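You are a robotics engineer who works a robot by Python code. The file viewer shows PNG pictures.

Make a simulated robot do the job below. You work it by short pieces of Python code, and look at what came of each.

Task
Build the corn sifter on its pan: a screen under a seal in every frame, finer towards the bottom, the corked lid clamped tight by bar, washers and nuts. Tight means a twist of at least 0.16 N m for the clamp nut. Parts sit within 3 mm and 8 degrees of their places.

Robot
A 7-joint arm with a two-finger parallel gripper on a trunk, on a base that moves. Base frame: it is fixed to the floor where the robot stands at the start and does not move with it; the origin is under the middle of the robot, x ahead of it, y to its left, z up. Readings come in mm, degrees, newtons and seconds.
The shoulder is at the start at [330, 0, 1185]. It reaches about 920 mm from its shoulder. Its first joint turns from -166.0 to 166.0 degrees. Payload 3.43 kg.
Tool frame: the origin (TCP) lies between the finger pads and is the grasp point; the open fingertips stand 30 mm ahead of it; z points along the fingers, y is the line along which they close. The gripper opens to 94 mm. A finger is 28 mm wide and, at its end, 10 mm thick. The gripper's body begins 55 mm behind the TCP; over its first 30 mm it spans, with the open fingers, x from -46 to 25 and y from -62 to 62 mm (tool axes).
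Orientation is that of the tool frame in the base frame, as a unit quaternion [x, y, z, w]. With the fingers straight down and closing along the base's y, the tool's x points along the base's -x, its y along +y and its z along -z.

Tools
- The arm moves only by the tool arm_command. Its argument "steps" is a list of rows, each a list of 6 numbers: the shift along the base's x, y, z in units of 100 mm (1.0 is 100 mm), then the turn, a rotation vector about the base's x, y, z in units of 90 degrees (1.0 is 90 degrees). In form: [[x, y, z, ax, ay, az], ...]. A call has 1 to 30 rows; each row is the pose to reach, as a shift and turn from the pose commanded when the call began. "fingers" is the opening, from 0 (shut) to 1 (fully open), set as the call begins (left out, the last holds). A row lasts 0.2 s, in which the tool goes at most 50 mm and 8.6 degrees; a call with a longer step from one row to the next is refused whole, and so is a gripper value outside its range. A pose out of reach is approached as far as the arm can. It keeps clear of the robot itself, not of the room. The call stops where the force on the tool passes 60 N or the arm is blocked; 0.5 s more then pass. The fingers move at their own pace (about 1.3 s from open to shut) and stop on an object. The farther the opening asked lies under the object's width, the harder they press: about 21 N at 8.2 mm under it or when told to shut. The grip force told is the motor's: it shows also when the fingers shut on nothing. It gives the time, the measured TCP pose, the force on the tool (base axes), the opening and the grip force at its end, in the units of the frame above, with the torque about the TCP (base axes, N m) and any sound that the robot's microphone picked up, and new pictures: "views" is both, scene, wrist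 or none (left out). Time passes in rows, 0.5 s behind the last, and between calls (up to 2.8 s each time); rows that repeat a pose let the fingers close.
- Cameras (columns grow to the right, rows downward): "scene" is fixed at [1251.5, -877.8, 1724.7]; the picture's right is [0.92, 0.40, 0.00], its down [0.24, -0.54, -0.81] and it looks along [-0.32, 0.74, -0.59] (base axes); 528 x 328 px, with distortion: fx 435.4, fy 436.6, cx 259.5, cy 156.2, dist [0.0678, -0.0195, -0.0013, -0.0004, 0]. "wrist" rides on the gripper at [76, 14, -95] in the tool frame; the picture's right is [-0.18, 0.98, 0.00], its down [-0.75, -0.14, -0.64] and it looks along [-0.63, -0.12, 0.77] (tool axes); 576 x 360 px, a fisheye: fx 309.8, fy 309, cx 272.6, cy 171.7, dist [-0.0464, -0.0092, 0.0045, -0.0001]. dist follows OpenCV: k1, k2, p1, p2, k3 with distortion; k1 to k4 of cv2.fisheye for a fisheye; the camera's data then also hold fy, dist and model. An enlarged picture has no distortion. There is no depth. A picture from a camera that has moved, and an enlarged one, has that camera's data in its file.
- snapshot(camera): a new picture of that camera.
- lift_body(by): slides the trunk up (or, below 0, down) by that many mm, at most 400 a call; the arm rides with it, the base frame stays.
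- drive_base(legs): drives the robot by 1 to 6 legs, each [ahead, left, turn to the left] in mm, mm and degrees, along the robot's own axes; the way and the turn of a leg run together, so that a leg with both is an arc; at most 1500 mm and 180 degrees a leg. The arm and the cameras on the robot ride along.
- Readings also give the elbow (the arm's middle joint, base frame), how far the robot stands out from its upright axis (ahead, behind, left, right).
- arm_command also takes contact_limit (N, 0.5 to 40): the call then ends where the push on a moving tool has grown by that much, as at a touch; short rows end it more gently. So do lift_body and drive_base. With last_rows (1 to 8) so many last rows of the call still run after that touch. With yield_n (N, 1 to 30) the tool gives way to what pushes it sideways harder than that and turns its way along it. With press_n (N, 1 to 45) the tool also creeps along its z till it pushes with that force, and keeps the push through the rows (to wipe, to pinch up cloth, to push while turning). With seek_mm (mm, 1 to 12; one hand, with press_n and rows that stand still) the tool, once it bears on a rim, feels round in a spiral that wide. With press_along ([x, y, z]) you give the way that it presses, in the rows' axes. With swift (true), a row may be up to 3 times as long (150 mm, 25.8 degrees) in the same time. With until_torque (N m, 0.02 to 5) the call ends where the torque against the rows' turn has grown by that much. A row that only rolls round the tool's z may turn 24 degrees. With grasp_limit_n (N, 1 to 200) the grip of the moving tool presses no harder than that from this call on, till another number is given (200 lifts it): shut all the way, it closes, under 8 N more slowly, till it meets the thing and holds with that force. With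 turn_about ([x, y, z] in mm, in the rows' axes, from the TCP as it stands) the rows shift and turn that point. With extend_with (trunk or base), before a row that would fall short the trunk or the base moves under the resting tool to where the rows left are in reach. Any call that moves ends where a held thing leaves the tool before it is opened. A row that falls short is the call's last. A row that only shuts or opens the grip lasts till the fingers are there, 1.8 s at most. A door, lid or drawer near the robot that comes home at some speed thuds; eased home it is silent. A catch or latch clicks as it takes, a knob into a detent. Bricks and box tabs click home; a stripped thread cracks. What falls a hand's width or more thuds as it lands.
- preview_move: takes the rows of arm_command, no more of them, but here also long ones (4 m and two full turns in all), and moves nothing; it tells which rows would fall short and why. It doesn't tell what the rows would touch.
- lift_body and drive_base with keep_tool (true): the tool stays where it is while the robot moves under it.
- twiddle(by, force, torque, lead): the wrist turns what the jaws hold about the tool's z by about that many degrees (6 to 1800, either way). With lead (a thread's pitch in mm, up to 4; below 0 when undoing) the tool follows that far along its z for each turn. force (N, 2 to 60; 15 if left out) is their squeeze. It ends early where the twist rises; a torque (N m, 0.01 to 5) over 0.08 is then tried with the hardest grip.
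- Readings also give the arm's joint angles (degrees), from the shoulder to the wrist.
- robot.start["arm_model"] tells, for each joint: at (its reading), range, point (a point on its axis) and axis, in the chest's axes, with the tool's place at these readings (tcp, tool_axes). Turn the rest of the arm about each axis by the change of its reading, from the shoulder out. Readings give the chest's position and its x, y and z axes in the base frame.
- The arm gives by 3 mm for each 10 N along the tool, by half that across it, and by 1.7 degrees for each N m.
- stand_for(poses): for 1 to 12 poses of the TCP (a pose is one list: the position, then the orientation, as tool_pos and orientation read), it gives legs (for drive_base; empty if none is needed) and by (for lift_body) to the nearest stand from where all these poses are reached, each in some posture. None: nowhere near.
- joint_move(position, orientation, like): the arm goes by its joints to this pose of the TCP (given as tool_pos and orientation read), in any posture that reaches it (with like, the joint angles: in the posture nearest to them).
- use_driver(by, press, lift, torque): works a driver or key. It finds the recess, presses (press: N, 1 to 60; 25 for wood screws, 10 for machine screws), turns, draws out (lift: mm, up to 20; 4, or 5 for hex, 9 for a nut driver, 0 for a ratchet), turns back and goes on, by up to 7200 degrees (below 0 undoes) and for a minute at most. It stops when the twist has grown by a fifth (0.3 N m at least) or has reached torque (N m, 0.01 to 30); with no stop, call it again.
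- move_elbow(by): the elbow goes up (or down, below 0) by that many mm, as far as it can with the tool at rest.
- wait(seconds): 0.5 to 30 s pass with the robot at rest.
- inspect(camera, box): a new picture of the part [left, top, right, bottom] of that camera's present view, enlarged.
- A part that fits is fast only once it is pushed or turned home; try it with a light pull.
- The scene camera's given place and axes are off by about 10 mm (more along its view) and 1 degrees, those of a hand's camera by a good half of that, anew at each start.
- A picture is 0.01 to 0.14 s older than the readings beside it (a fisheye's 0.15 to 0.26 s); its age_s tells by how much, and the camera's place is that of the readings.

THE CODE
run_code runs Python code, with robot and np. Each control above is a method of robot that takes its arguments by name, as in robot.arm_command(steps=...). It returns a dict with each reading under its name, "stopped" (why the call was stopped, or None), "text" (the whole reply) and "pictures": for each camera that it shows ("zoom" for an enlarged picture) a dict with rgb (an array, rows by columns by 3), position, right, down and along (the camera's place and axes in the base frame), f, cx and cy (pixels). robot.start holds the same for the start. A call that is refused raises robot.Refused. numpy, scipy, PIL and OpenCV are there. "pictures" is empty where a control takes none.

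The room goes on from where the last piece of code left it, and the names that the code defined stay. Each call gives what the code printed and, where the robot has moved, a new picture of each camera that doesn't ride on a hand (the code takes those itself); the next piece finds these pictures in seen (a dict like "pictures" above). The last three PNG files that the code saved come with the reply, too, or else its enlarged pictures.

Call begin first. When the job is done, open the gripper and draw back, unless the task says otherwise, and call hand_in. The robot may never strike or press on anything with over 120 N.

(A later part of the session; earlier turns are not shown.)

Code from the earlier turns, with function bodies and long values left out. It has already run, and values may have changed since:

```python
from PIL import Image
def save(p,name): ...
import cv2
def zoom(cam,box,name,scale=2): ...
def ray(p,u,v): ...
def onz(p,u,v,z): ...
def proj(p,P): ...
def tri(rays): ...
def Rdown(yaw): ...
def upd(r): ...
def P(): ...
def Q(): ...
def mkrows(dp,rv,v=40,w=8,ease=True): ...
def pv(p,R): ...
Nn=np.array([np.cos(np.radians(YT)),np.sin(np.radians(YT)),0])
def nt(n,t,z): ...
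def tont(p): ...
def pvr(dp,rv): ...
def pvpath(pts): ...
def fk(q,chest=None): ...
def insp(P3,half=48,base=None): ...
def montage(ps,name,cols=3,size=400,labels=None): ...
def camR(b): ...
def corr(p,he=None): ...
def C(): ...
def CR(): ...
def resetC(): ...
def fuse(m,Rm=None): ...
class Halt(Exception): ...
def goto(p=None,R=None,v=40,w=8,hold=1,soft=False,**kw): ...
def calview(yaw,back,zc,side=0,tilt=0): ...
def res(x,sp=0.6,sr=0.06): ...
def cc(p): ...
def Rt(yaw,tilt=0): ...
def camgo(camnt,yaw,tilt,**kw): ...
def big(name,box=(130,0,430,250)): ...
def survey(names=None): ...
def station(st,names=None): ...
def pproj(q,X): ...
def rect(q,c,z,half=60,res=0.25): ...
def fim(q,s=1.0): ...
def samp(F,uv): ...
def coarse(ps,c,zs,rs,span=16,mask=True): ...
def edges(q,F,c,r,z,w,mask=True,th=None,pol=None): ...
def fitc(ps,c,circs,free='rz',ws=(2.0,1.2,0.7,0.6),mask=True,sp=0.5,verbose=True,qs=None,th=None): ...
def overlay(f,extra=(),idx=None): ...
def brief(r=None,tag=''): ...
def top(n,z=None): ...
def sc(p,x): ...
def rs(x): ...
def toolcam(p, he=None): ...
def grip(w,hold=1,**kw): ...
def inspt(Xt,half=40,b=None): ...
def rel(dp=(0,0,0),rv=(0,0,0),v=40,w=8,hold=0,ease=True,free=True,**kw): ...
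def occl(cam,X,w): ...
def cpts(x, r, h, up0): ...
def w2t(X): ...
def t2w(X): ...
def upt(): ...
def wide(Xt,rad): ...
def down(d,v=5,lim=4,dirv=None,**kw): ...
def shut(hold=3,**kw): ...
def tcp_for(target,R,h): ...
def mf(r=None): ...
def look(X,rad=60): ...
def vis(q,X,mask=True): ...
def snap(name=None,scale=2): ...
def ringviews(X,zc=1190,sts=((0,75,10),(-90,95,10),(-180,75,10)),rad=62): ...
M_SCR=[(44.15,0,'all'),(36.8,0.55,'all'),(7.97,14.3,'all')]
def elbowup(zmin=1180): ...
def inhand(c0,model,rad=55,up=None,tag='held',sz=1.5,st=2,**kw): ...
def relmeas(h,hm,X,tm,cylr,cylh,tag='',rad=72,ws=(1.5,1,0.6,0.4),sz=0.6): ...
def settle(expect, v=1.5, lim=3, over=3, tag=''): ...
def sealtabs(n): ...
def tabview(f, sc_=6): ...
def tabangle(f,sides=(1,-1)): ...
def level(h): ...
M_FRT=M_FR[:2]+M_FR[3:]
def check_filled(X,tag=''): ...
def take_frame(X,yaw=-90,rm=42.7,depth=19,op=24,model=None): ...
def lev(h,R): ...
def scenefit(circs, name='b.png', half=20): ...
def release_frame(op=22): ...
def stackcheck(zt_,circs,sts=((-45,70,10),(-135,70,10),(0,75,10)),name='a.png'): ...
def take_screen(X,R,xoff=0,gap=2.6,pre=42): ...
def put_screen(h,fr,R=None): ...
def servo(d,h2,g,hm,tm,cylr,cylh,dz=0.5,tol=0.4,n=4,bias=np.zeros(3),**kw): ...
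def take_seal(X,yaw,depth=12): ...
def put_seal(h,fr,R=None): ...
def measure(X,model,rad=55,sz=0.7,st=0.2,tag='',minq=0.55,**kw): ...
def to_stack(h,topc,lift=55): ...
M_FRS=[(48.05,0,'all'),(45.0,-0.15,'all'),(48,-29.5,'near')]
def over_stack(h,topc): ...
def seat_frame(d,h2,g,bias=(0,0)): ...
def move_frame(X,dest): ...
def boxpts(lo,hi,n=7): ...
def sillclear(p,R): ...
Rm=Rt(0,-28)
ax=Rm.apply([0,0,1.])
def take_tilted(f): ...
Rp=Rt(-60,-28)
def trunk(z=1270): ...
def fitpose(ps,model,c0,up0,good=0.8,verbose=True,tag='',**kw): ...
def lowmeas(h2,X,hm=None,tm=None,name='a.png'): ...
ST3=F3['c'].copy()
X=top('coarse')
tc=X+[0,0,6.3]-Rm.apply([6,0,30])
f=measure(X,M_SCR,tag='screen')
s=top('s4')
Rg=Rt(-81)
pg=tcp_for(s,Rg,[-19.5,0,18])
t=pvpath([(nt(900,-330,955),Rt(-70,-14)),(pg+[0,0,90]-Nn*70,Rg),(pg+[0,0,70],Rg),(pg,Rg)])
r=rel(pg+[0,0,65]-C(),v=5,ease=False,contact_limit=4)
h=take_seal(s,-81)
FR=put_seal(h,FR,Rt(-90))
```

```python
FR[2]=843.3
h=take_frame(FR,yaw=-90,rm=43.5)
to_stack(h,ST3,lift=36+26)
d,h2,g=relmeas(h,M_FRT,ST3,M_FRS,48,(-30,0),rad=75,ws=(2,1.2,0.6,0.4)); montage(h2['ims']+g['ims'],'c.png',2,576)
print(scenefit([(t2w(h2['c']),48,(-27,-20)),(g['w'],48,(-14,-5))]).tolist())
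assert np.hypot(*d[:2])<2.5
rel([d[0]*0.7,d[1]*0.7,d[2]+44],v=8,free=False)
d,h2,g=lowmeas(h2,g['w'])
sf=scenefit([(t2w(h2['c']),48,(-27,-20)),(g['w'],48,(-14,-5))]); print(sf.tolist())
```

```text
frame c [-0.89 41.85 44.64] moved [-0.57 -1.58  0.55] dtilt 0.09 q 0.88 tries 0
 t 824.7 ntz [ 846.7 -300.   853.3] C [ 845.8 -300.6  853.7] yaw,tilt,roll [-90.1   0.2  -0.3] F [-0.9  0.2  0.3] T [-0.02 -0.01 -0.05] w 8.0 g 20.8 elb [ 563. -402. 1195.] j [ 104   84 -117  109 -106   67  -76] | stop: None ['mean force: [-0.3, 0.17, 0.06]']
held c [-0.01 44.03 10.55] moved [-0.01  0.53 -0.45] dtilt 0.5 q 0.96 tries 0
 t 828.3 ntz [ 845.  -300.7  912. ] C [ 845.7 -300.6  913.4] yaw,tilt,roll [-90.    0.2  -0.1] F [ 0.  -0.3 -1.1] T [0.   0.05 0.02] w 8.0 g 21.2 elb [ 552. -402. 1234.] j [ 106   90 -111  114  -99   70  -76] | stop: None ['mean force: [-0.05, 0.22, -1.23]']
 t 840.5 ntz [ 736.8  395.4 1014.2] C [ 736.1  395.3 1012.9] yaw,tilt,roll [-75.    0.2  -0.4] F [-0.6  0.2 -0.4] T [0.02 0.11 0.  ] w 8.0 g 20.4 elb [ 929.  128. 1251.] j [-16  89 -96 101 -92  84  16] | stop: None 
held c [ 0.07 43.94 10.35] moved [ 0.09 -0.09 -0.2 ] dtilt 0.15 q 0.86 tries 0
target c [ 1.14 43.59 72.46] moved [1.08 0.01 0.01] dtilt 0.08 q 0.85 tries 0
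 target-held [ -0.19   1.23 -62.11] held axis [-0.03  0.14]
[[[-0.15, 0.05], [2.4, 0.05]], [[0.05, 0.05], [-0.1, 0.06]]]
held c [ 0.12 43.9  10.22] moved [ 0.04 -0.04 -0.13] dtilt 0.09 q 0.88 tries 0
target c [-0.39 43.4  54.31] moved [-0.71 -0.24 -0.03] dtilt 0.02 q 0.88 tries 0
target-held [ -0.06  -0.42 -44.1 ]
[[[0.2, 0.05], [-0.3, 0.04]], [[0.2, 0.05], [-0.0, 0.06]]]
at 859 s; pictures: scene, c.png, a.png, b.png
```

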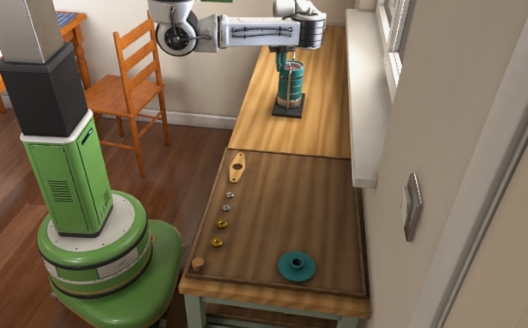

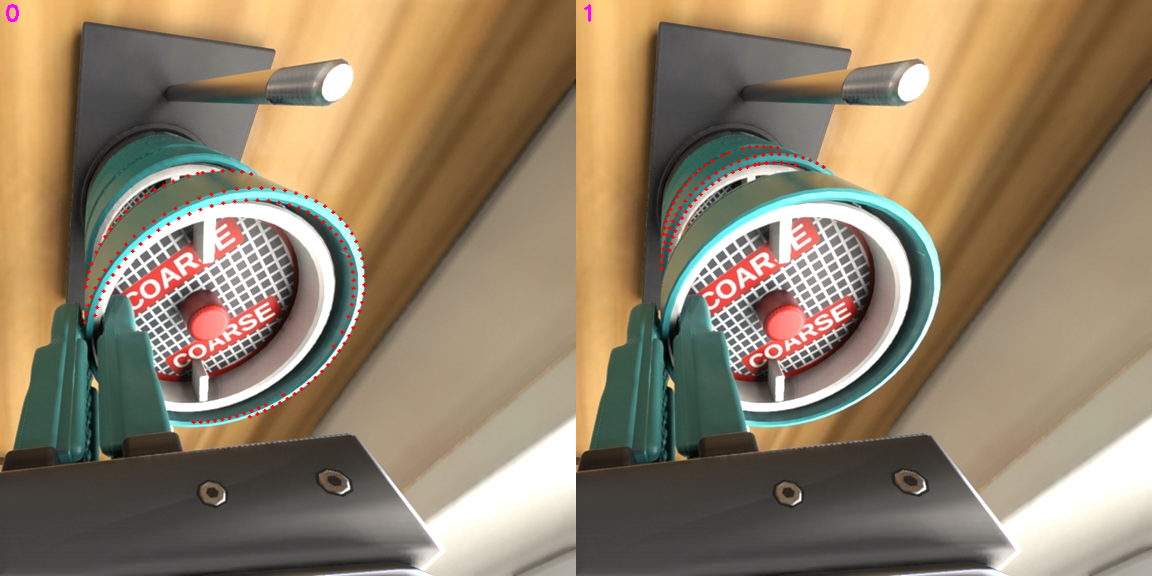

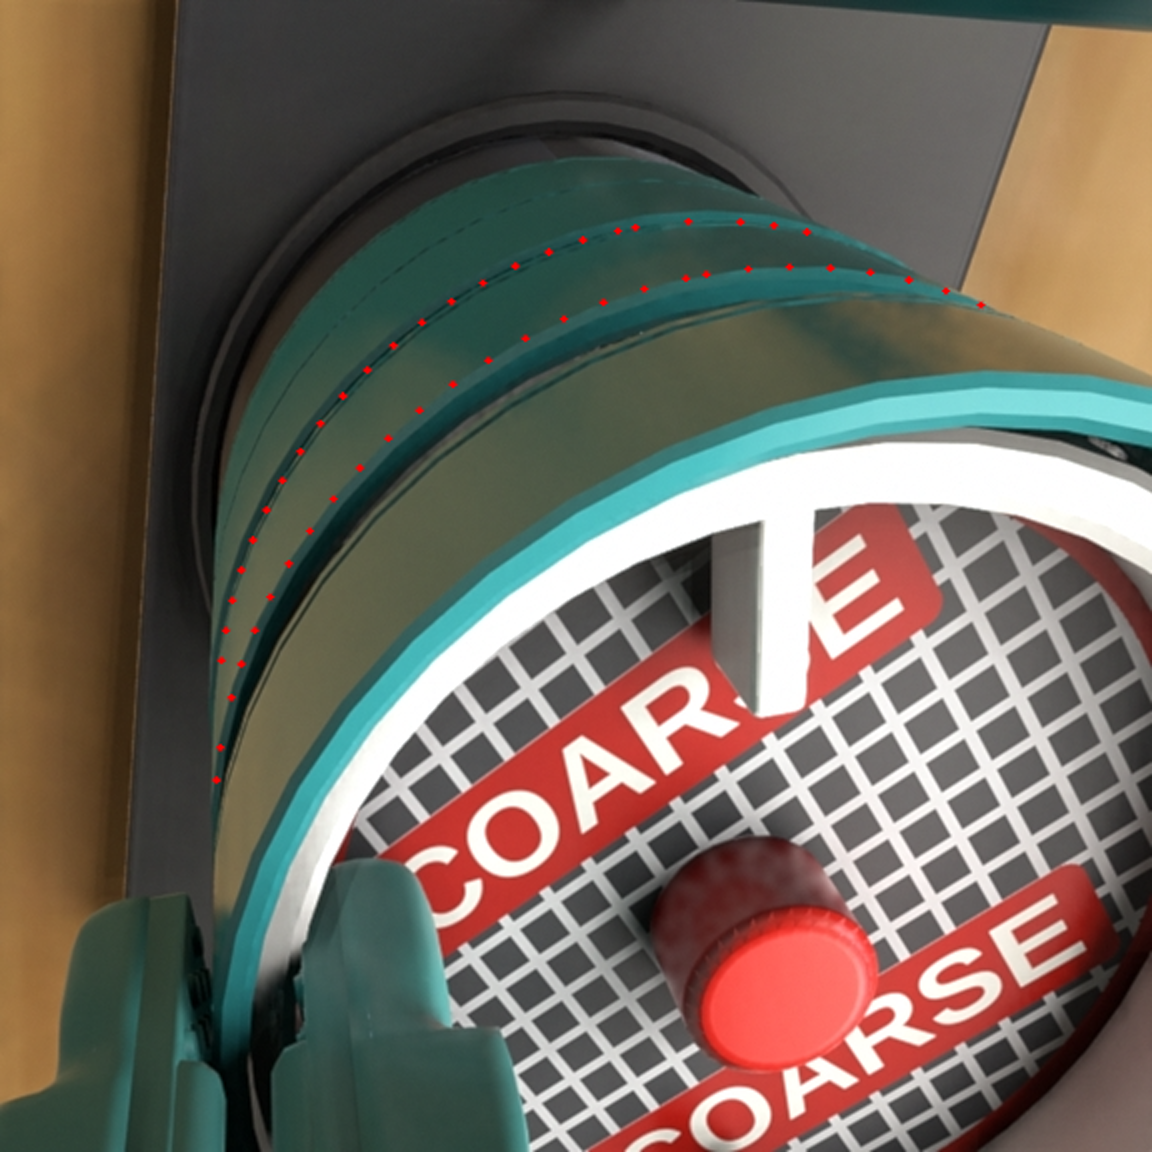

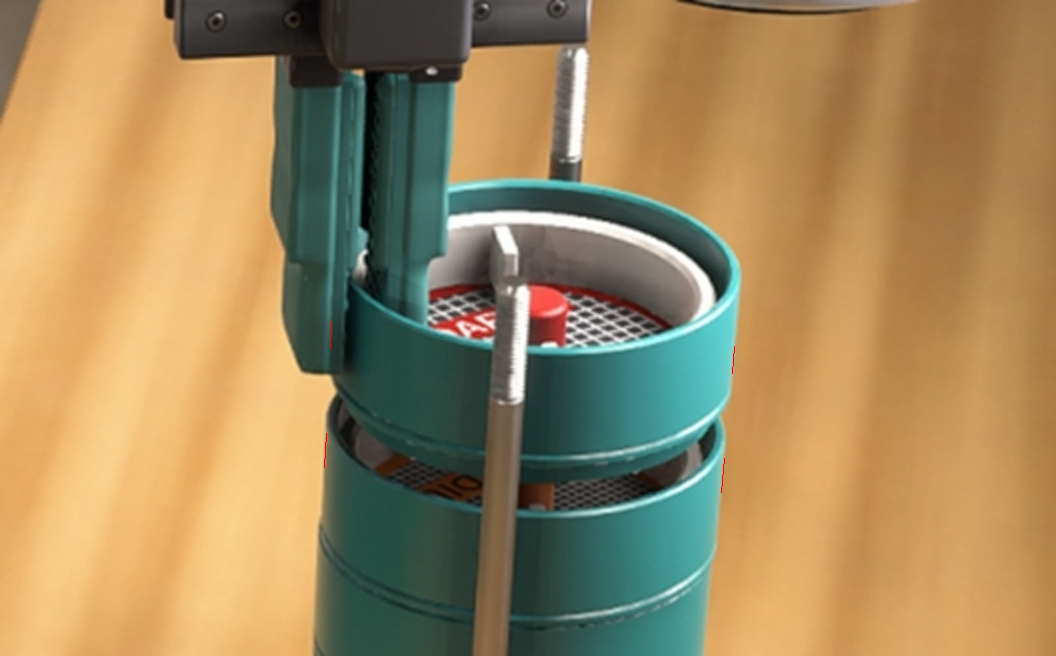

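```python
seat_frame(d*[0.6,0.6,1],h2,g,(0,0))
release_frame()
F4=stackcheck(970,[(48.05,970)])
```

```text
went 12.1 of 13.6 stopped F [-0.4  0.   1.6] T [-0.    0.03 -0.02]
[-0.54 -0.34  1.41] [-0.06  0.06 -0.04]
[-0.4  -0.55  3.6 ] [-0.04  0.02  0.  ]
[[[-0.35, 0.05], [2.4, 0.06]], [[0.2, 0.05], [0.05, 0.06]]]
  rod offs [[-0.33, 0.12], [-0.48, -0.51]]
  rod offs [[0.45, 1.41], [0.65, 0.01]]
  rod offs [[-0.37, -1.26]]
[893.5 406.1 969.7] [[48.05, 969.75]] inl 260 / 270 off 0.5
stack - rods mid [ 0.03 -0.43] z [969.7]
at 889 s; pictures: scene, c.png, a.png, b.png
```

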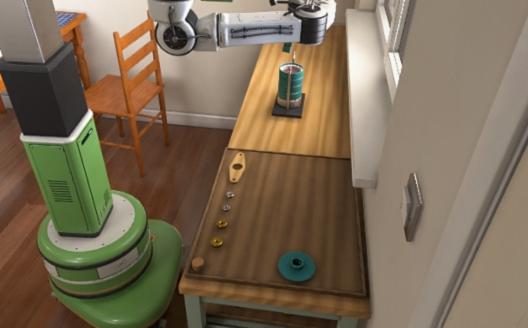

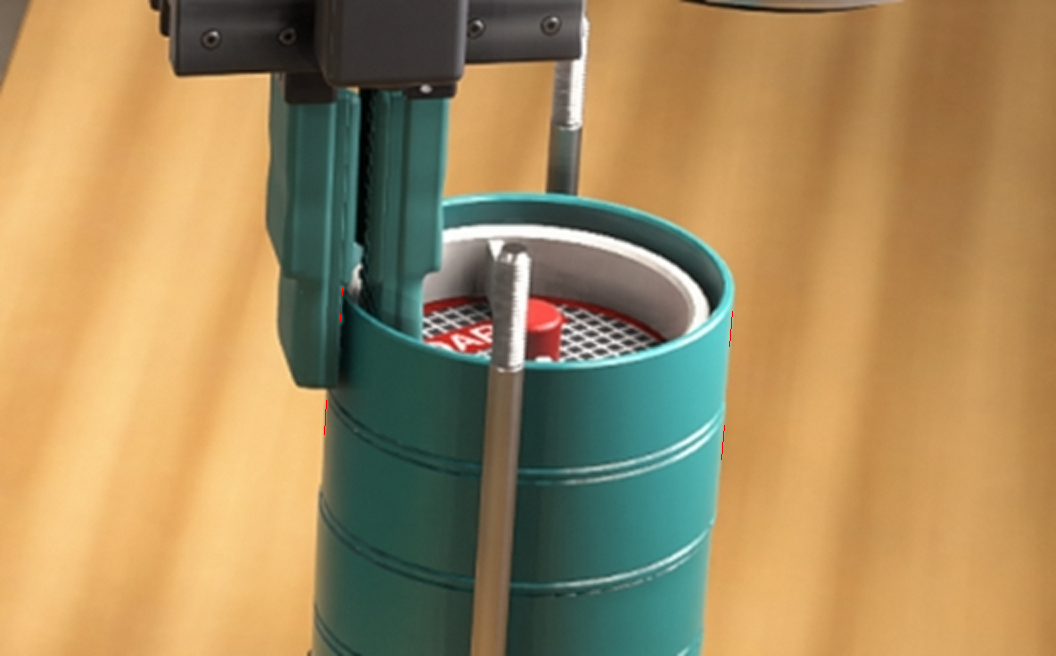

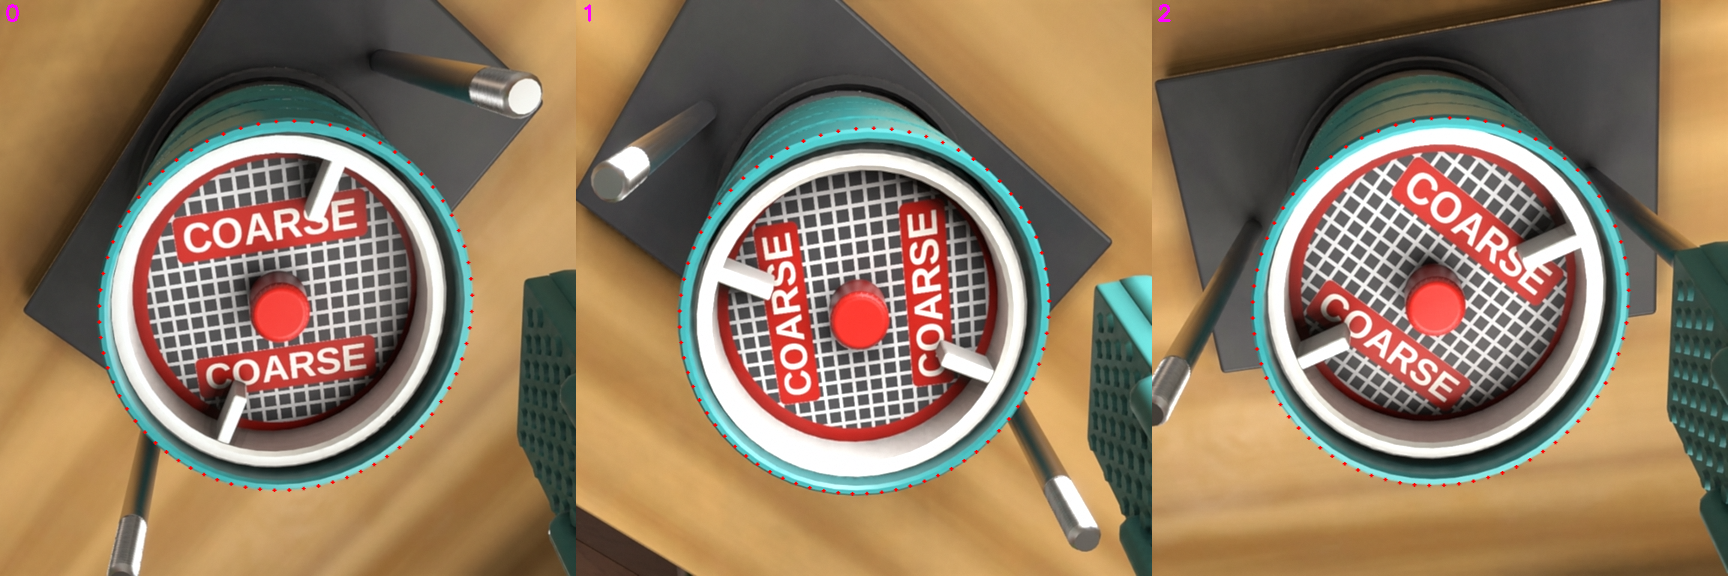

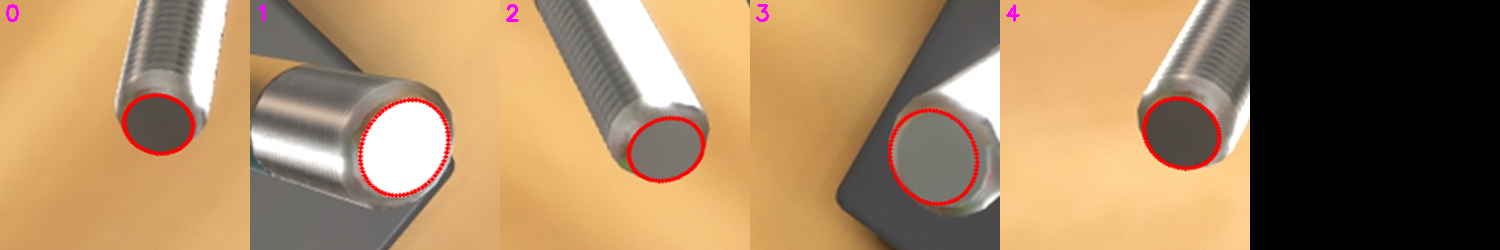

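```python
ST4=F4['c'].copy(); ST4[2]=970.0
goto(nt(900,200,1085),Rt(-60)); goto(nt(900,-150,980),Rt(-90),fingers=50/94); trunk()
ck=top('cork'); Rg=Rt(-90); print(pvpath([(np.r_[ck[:2],930],Rg),(np.r_[ck[:2],852],Rg)]))
goto(nt(800,-400,950),Rg); goto(np.r_[ck[:2],920],Rg); goto(np.r_[ck[:2],880],Rg,v=15,hold=2); brief()
M_CK=[(15,0,'all'),(15,-11.5,'near')]
f=measure(ck,M_CK[:1],rad=30,tag='cork',minq=0.4)
q=toolcam(f['p']); im=f['ims'][0].copy()
for r_,h_ in [(15,-11.5),(11.5,-24.8)]:
    for u,v in pproj(q,cpts(np.r_[f['c'],0,0],r_,h_,f['up'])[0][::3]): cv2.circle(im,(int(u),int(v)),1,(255,255,0),-1)
z_=zoom('scene',[180,248,220,276],'b.png')
montage([im],'a.png',1,900)
```

```text
every row is in reach
 t 898.7 ntz [ 731.  -473.3  879.2] C [ 731.  -472.6  879.8] yaw,tilt,roll [-90.1  -0.1   0.2] F [ 0.8 -0.2  0.9] T [-0.02  0.01 -0.02] w 50.0 g 0.1 elb [ 447. -373. 1220.] j [ 123   84 -114   92  -97   67 -114] | stop: None ['mean force: [0.38, 0.01, -0.02]']
cork c [ 1.56  0.6  46.94] moved [ 1.38  0.58 -0.4 ] dtilt 0.03 q 0.94 tries 0
at 899 s; pictures: scene, b.png, a.png
```

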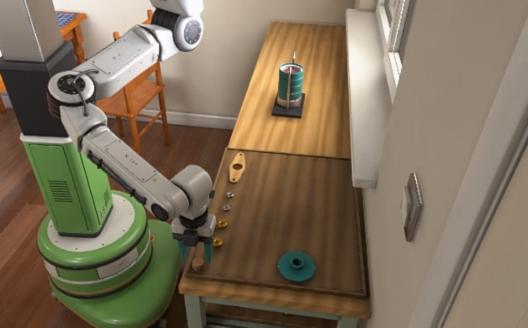

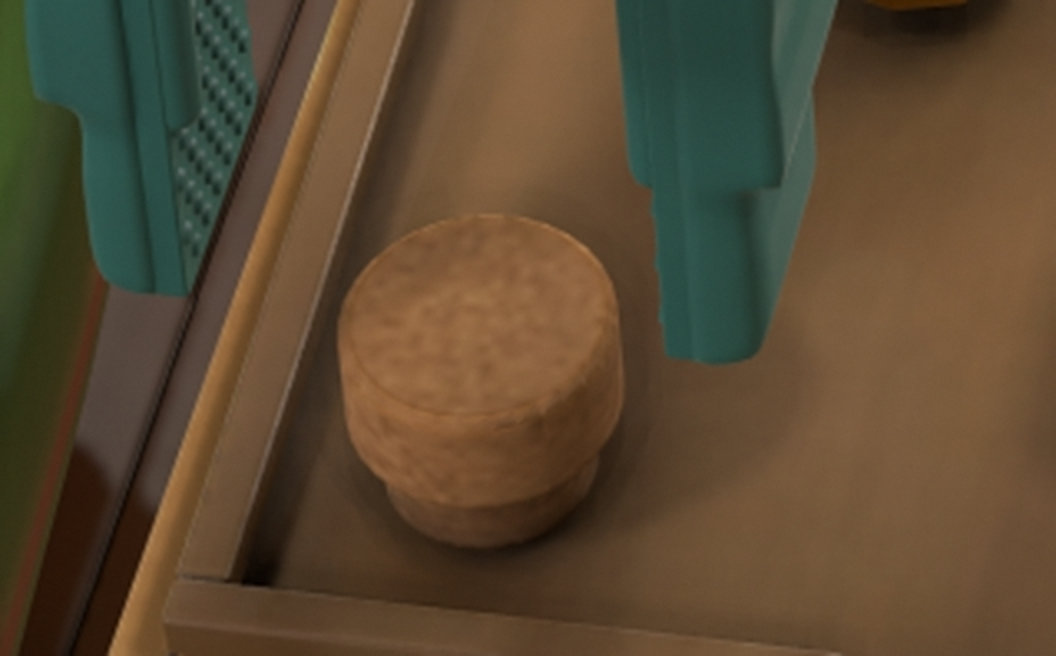

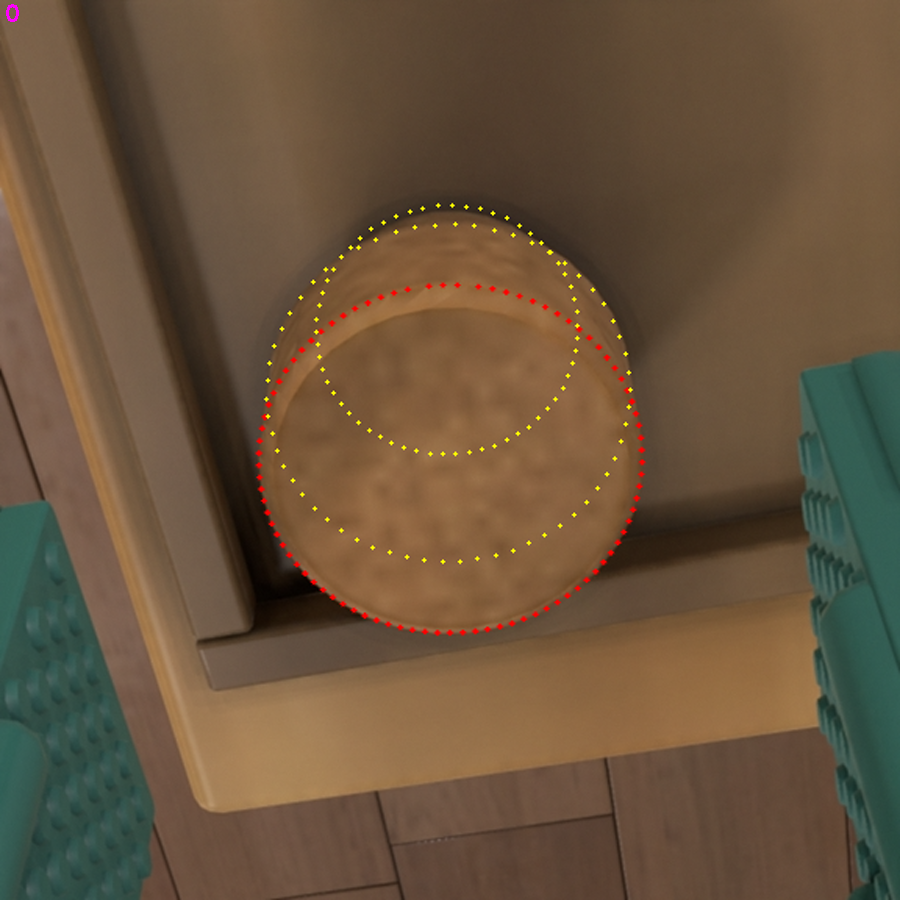

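```python
d=CR().apply(f['c']-[0,0,30-9.5]); rel([d[0],d[1],-8],free=False,hold=1)
f=measure(f['w'],M_CK[:1],rad=30,tag='cork',minq=0.4); d=CR().apply(f['c']-[0,0,30-9.5]); rel([0.7*d[0],0.7*d[1],-1],free=False)
r=down(-d[2]-1,v=3,lim=3); assert not r['stopped']
a=inhand([0,0,20.5],M_CK,rad=28,st=0.2,sz=0.5,ws=(1.5,1,0.6,0.4))
shut(); brief()
rel((0,0,20),v=5); rel((0,0,50),v=15,hold=2)
h=inhand(a['c']*[1,0,1],M_CK,rad=28,st=0.5,sz=0.5,ws=(1.5,1,0.6,0.4))
lid=top('lid'); M_NECK=[(17.05,0,'all'),(11.95,-0.3,'all'),(48.25,-14.0,'all'),(17,-13.5,'near')]
neck=np.r_[lid[:2],829.8]
goto(tcp_for(neck+[0,0,80],Rg,h['c']),Rg,v=30); goto(tcp_for(neck+[0,0,25+22],Rg,h['c']),Rg,v=15,hold=2)
rel(hold=1); p=wide(w2t(neck),55); g=fitpose(p,M_NECK,w2t(neck),upt(),sz=0.6,st=0.15,cyl=[(h['c'],h['up'],15,-25,1)],tag='neck'); g['w']=t2w(g['c'])
d=CR().apply(g['c']-h['c']); print(tont(d).round(2))
montage(a['ims']+h['ims']+g['ims'],'a.png',3,576)
```

```text
cork c [-0.55 -0.05 39.01] moved [-0.56 -0.06  0.07] dtilt 0.02 q 0.96 tries 0
held c [ 1.03 -0.23 21.94] moved [ 1.03 -0.23  1.44] dtilt 0.05 q 0.85 tries 0
 t 904.3 ntz [ 731.2 -470.2  855.1] C [ 731.5 -471.5  853.3] yaw,tilt,roll [-90.1  -0.1   0.2] F [-0.4 -0.5  0.2] T [0.   0.04 0.  ] w 28.7 g 20.5 elb [ 453. -373. 1207.] j [ 122   82 -115   90  -98   65 -114] | stop: None ['mean force: [-0.16, -0.27, -0.04]']
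held c [-0.94 -0.02 21.75] moved [-1.97 -0.02 -0.19] dtilt 0.1 q 0.87 tries 4
neck c [ 0.09 -0.85 68.13] moved [ 1.06 -0.54 -0.65] dtilt 0.04 q 0.9 tries 0
[ -0.85   1.02 -46.37]
at 912 s; pictures: scene, a.png
```

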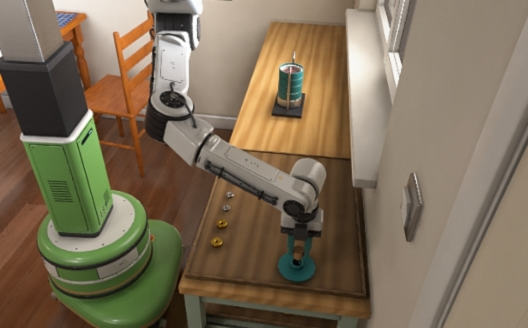

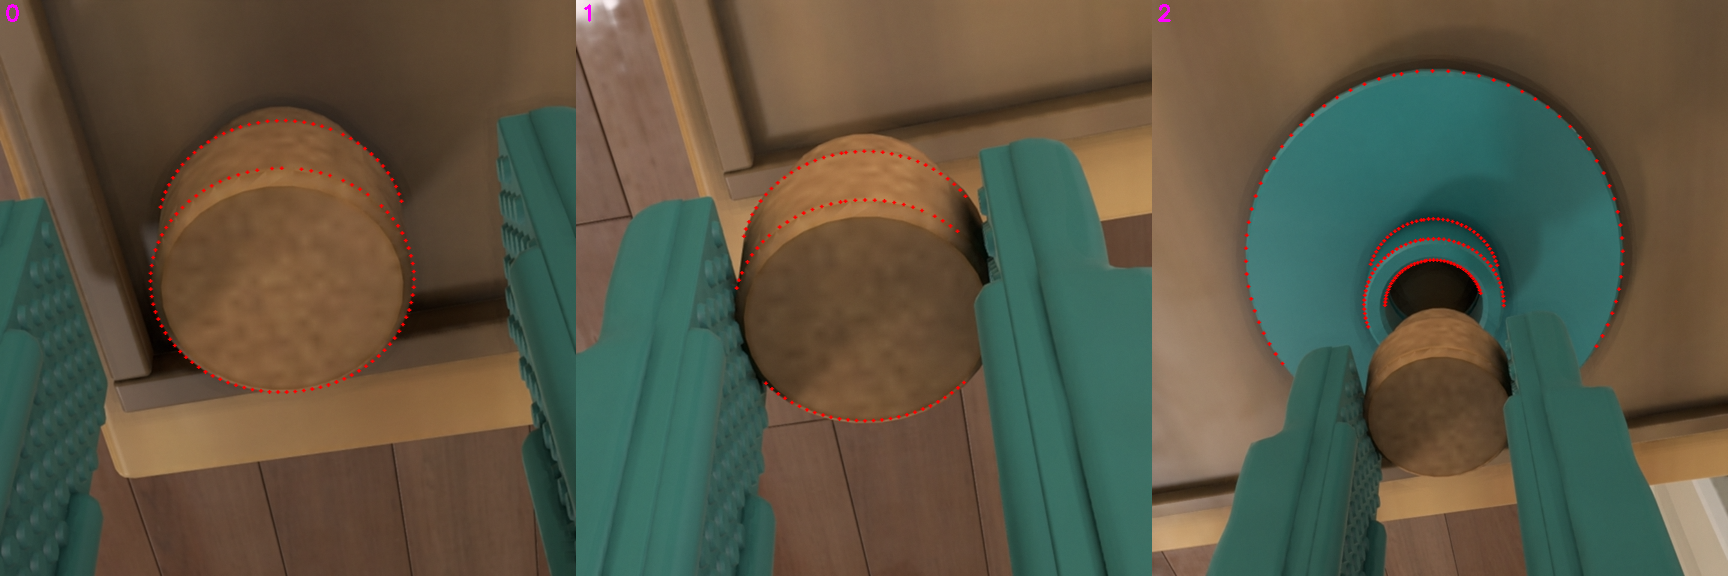

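```python
def neckmeas():
    rel(hold=2); p=wide(w2t(g['w']),55); g2=fitpose(p,M_NECK,w2t(g['w']),upt(),sz=0.6,st=0.15,cyl=[(h['c'],h['up'],15,-13,1),(h['c'],h['up'],11.5,-25,-13)],tag='neck',good=0.6); g2['w']=t2w(g2['c'])
    d=CR().apply(g2['c']-h['c']); print(tont(d).round(2)); return d,g2
rel([d[0],d[1],d[2]+31],v=8,free=False); d,g=neckmeas()
for i in range(3):
    if np.hypot(*d[:2])<0.45: break
    rel([0.65*d[0],0.65*d[1],-0.5],free=False); d,g=neckmeas()
montage(g['ims'],'a.png',1,576)
z0=C()[2]; went=settle(-d[2]-13,v=1,lim=4,over=2)
for i in range(5):
    r=rel((0,0,-1.0),hold=4,free=False); print(round(z0-C()[2],1),round(z0-P()[2],1),mf().round(2),[l for l in r['text'].split('\n') if 'sound' in l or 'heard' in l])
    if mf()[2]>11: break
p=wide([0,0,30],35); Image.fromarray(p['rgb']).save('b.png'); zoom('scene',[276,240,320,275],'c.png'); brief()
```

```text
neck c [-0.94  0.4  52.99] moved [-0.01  0.41  0.24] dtilt 0.01 q 0.89 tries 0
[  0.41  -0.01 -31.24]
 went 17.7 of 18.2 stopped F [0.  0.5 0.9] T [-0.01 -0.03 -0.01]
18.7 17.7 [-0.69  0.64  3.57] []
19.7 17.7 [-0.84  0.77  5.97] []
20.7 17.7 [-0.97 -1.18  7.91] []
21.7 17.7 [-1.01 -0.92  7.75] []
22.7 17.7 [-1.67 -0.5  11.88] []
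 t 923.4 ntz [ 981.4 -432.2  865.5] C [ 980.7 -433.3  860.5] yaw,tilt,roll [-90.1  -0.1   0.2] F [-1.6 -0.3 11.8] T [-0.02  0.11  0.  ] w 28.7 g 21.3 elb [ 674. -388. 1191.] j [  87   80 -109   67  -92   69 -103] | stop: None ['mean force: [-1.48, -0.93, 11.88]']
at 923 s; pictures: scene, a.png, b.png, c.png
```

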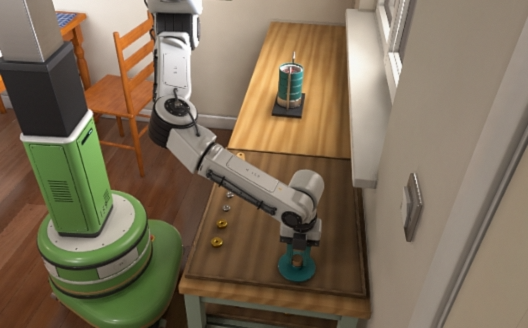

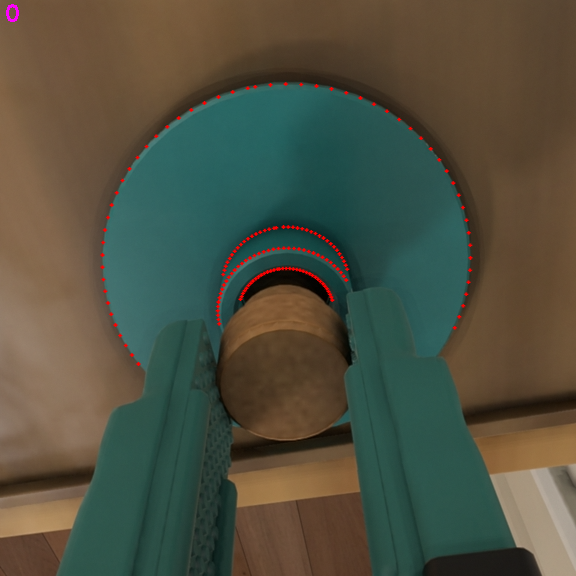

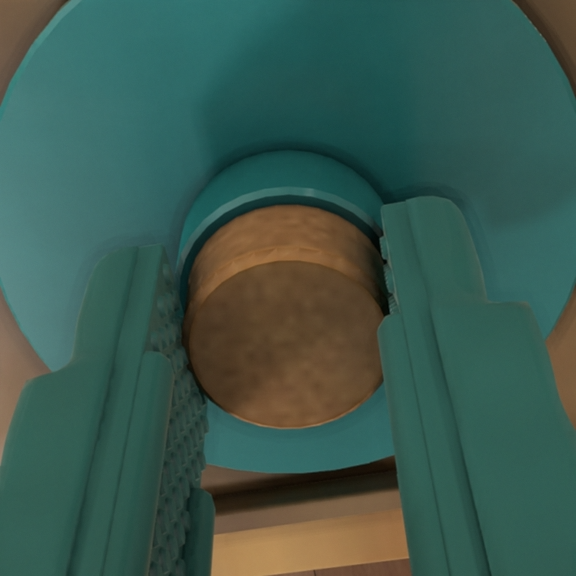

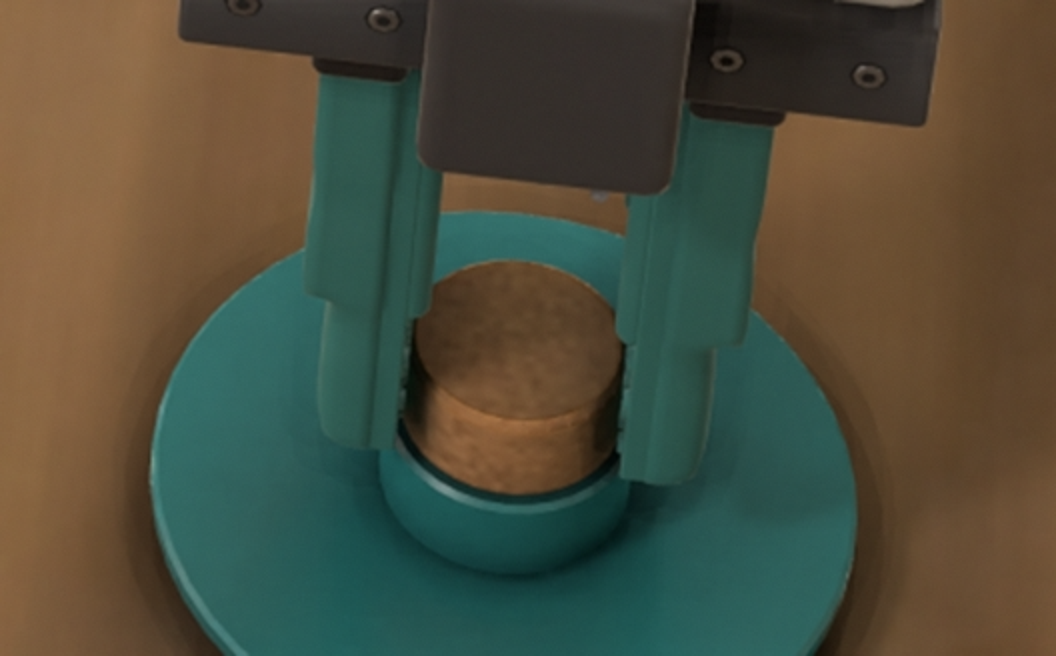

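```python
rel((0,0,4.7),v=2,free=False); grip(52,hold=3); rel((0,0,20),v=8,free=False)
M_LID=[(48.25,0,'all'),(17.05,14.0,'near'),(17,0.5,'near')]
lid=np.r_[g['w'][:2],815.8]
f=measure(lid,M_LID,tag='lid'); ck=fitpose(f['p'],M_CK[:1],f['c']+27*f['up'],f['up'],sz=2,st=1,tag='cork'); print('cork rel',tont(CR().apply(ck['c']-f['c'])).round(2))
d=CR().apply(f['c']-[0,0,33.0]); rel([d[0],d[1],-3],free=False); r=down(-d[2]-3,v=3,lim=3); assert not r['stopped']
shut(); brief(); rel((0,0,20),v=5); rel((0,0,60),v=15,hold=2)
h=inhand([0,0,33],M_LID,st=1.5,sz=1); brief()
montage(f['ims']+ck['ims']+h['ims'],'a.png',3,576)
```

```text
lid c [-0.63  0.28 69.39] moved [ 0.3  -0.13 -0.01] dtilt 0.04 q 0.85 tries 0
cork c [-0.49  0.29 41.08] moved [ 0.17  0.04 -1.3 ] dtilt 0.38 q 0.83 tries 0
cork rel [ 0.03  0.15 28.3 ]
 t 932.4 ntz [ 980.6 -433.8  850.6] C [ 981.  -433.9  848.8] yaw,tilt,roll [-90.1  -0.1   0.2] F [ 0.6  0.3 -0.9] T [ 0.01 -0.01  0.  ] w 33.4 g 21.0 elb [ 683. -387. 1183.] j [  86   79 -110   65  -92   68 -104] | stop: None ['mean force: [-0.14, 0.02, 0.27]']
held c [ 0.29  0.1  32.25] moved [ 0.29  0.1  -0.75] dtilt 1.48 q 0.86 tries 0
 t 935.2 ntz [ 980.7 -432.9  930.7] C [ 981.1 -433.7  929.6] yaw,tilt,roll [-90.1  -0.1   0.2] F [-0.1 -0.4 -0.9] T [-0.01  0.   -0.02] w 33.4 g 21.5 elb [ 668. -397. 1230.] j [  88   86 -107   72  -89   73 -101] | stop: None ['mean force: [0.14, -0.32, -0.74]']
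at 935 s; pictures: scene, a.png
```

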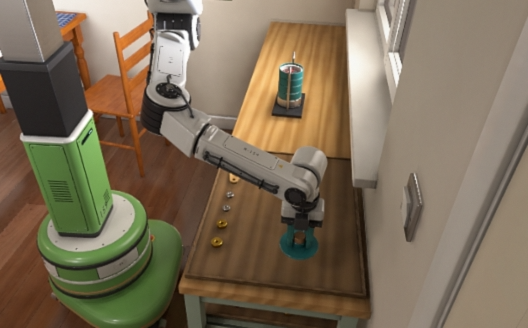

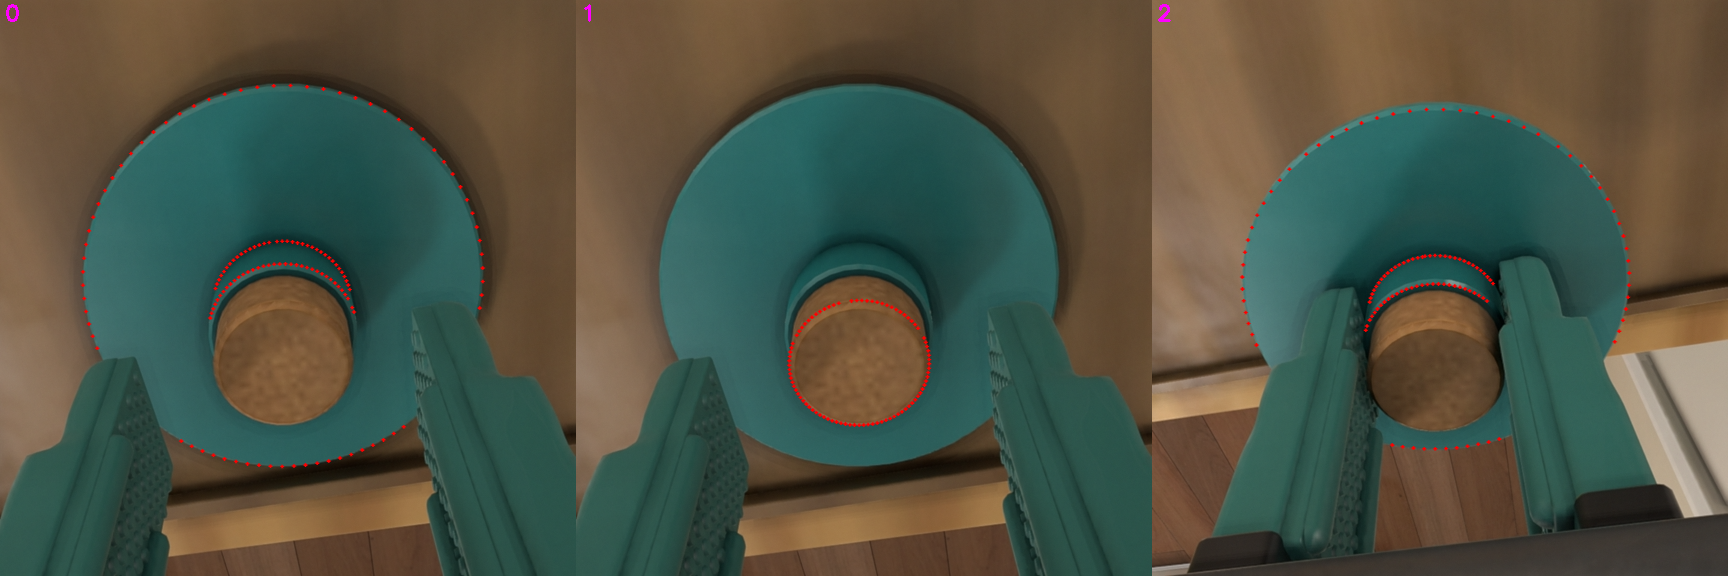

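```python
M_LID2=[(48.1,0,'far'),(48.1,-2.2,'near'),(17.05,14.0,'near'),(17,0.5,'near')]
f0=fitpose(f['p'],M_LID2,f['c'],f['up'],st=0.2,sz=0.5,wid=52,ws=(1,0.6,0.4))
h=fitpose(h['p'],M_LID2,[0,0,33],upt(),st=0.3,sz=0.7,ws=(1.5,1,0.6,0.4))
Rl=Rt(-60)
goto(nt(900,-150,1000),Rt(-90),v=30); goto(nt(880,150,1090),Rl,v=30); goto(tcp_for(np.r_[ST4[:2],1050],Rl,h['c']),Rl,v=25); elbowup(1280); brief()
r=down(1050-(970+9+22),v=5,lim=3); assert not r['stopped']
d,h2,g=relmeas(h,M_LID2,ST4,M_FRS,48.2,(-8,1),ws=(2,1.2,0.6,0.4))
montage(f0['ims']+h2['ims']+g['ims'],'a.png',3,576)
print(scenefit([(t2w(h2['c']),48,(-2,0)),(g['w'],48,(-14,-5))]).tolist())
```

```text
c [-0.58  0.28 69.13] moved [ 0.05  0.01 -0.26] dtilt 0.01 q 0.86 tries 0
 c [ 0.82  0.13 32.33] moved [ 0.82  0.13 -0.67] dtilt 0.1 q 0.84 tries 17
 t 943.8 ntz [ 895.1  405.9 1082.9] C [ 894.2  405.5 1082.5] yaw,tilt,roll [-59.8   0.1  -0.1] F [-0.3  0.3 -0.9] T [-0.02 -0.    0.05] w 33.4 g 20.9 elb [ 942.   81. 1309.] j [ -8  98 -96  82 -82  85 -26] | stop: None 
held c [ 1.    0.12 32.21] moved [ 0.18 -0.01 -0.12] dtilt 0.22 q 0.86 tries 0
target c [ 1.28  0.49 63.54] moved [0.43 0.75 0.05] dtilt 0.13 q 0.83 tries 0
 target-held [  0.18   0.45 -31.33] held axis [-0.2  -0.27]
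[[[-1.35, 0.06], [-1.35, 0.05]], [[-1.05, 0.05], [-1.25, 0.06]]]
at 947 s; pictures: scene, a.png, b.png
```

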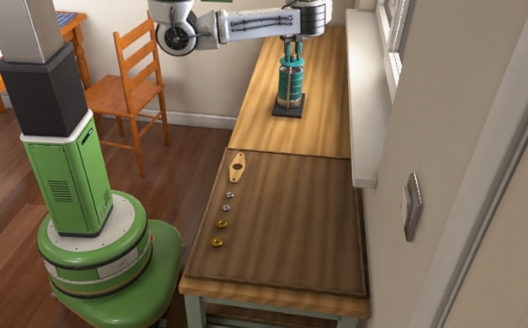

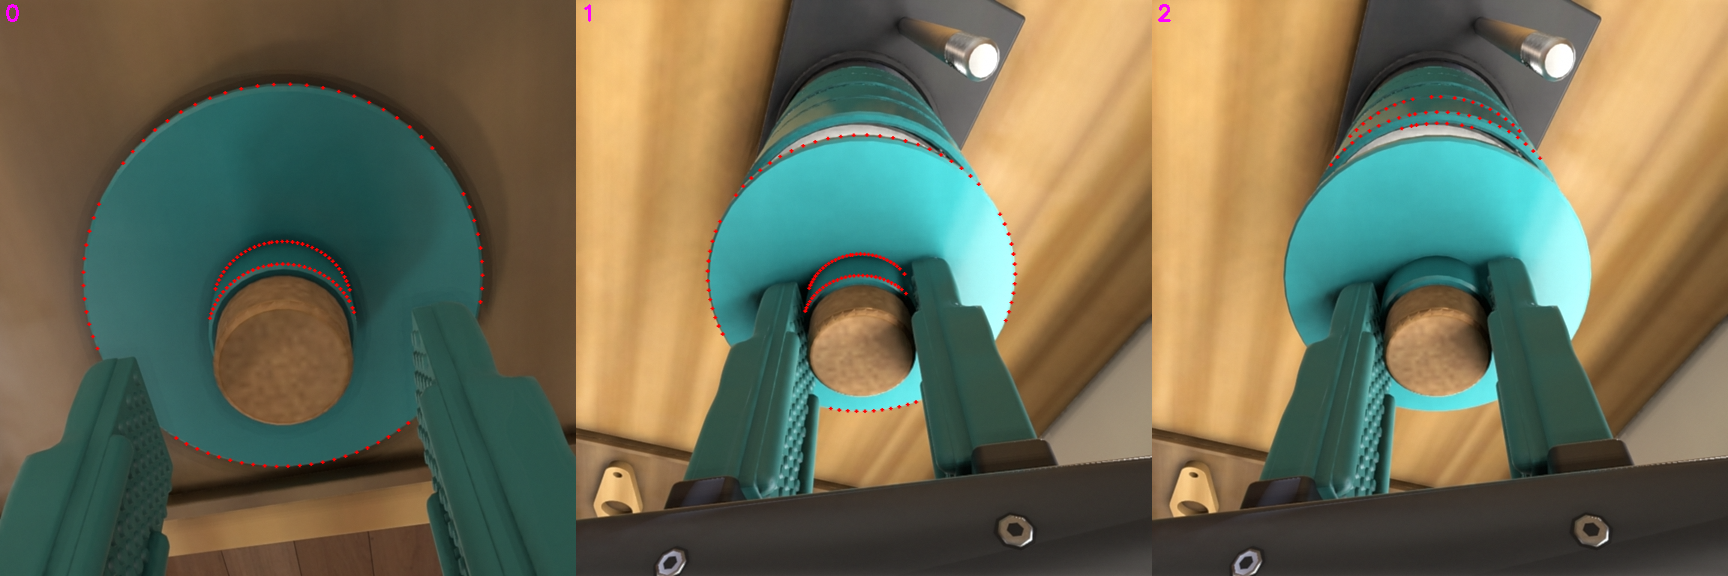

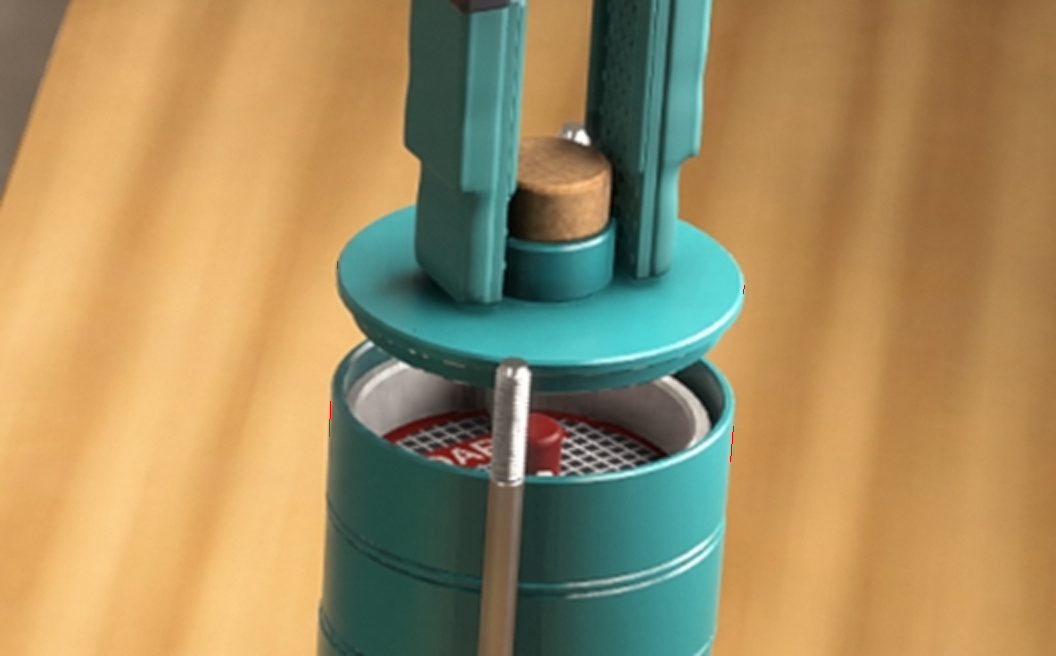

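```python
rel(nt(0.2,0.5,-14),v=5,free=False)
d,h2,g=relmeas(h2,M_LID2,g['w'],M_FRS,48.2,(-3,1),ws=(1.0,0.6,0.4),sz=0.3)
sf=scenefit([(t2w(h2['c']),48,(-2,0)),(g['w'],48,(-14,-5))]); print(sf.tolist()); dn=sf[1,:,0].mean()-sf[0,:,0].mean()
assert np.hypot(*d[:2])<1.3
rel(np.r_[0.5*d[:2],-0.5]+nt(0.3*dn,0.15,0),free=False)
ex=-d[2]-2.5-0.5; went=settle(ex,v=0.8,lim=3,over=2.5); assert abs(went-ex)<2.2
pressed=0
for i in range(5):
    r=rel((0,0,-1),hold=4,free=False); pressed+=1; print(mf().round(2),tont(np.array(r['ft_torque'])).round(2))
    if mf()[2]>9: break
rel((0,0,pressed-0.3),v=2,free=False); grip(50,hold=3); rel((0,0,32),v=6,free=False); rel((0,0,1090-C()[2]),v=25); grip(94,hold=2)
zoom('scene',[268,50,318,90],'c.png')
F5=stackcheck(972.6,[(48.1,972.0)])
```

```text
held c [ 0.98  0.06 32.26] moved [-0.02 -0.05  0.05] dtilt 0.18 q 0.94 tries 0
target c [ 1.17  0.05 49.53] moved [ 0.22 -0.02 -0.01] dtilt 0.06 q 0.87 tries 0
 target-held [ -0.11   0.17 -17.27] held axis [-0.33 -0.39]
[[[-0.4, 0.06], [-0.7, 0.07]], [[-0.95, 0.05], [-1.0, 0.06]]]
 went 11.4 of 14.3 stopped F [-0.   0.6 -2. ] T [-0.   -0.04 -0.01]
Traceback (most recent call last):
  File "code87", line 7, in <module>
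    ex=-d[2]-2.5-0.5; went=settle(ex,v=0.8,lim=3,over=2.5); assert abs(went-ex)<2.2
                                                                   ^^^^^^^^^^^^^^^^
AssertionError
at 953 s; pictures: scene, b.png
```

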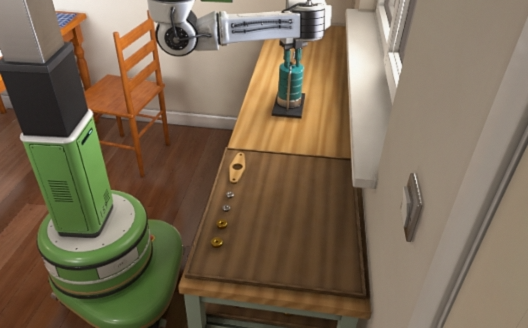

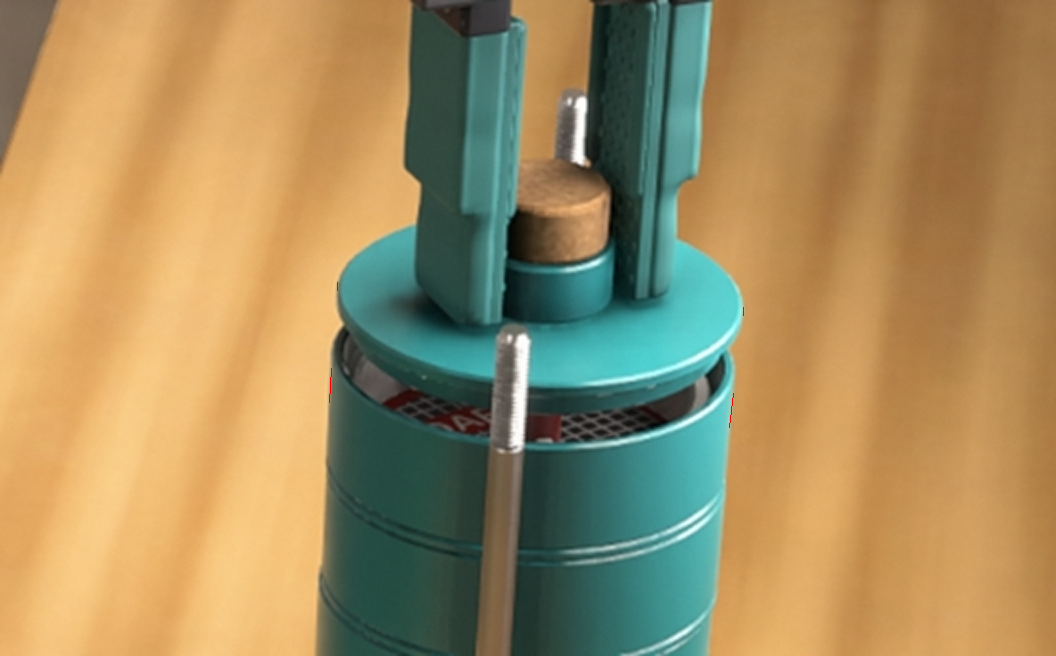

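```python
pressed=0
for i in range(7):
    r=rel((0,0,-1),hold=4,free=False); pressed+=1; print(pressed,mf().round(2),tont(np.array(r['ft_torque'])).round(2))
    if mf()[2]>8: break
zoom('scene',[272,52,312,80],'c.png'); brief()
```

```text
1 [0.06 0.06 0.19] [-0.02  0.03  0.03]
2 [-0.22 -0.09  3.33] [-0.07  0.1   0.01]
3 [-0.32 -0.65  5.85] [-0.08  0.07  0.02]
4 [ 1.49 -0.39  8.01] [-0.06  0.03 -0.01]
 t 957.5 ntz [ 893.5  406.7 1007.2] C [ 894.2  406.2 1003.6] yaw,tilt,roll [-59.8   0.2  -0.2] F [ 0.9 -0.1  7.2] T [-0.06  0.03 -0.01] w 33.4 g 20.9 elb [ 945.   82. 1268.] j [  -8   92 -100   82  -87   80  -26] | stop: None ['mean force: [1.54, 0.02, 8.01]']
at 958 s; pictures: scene, c.png
```

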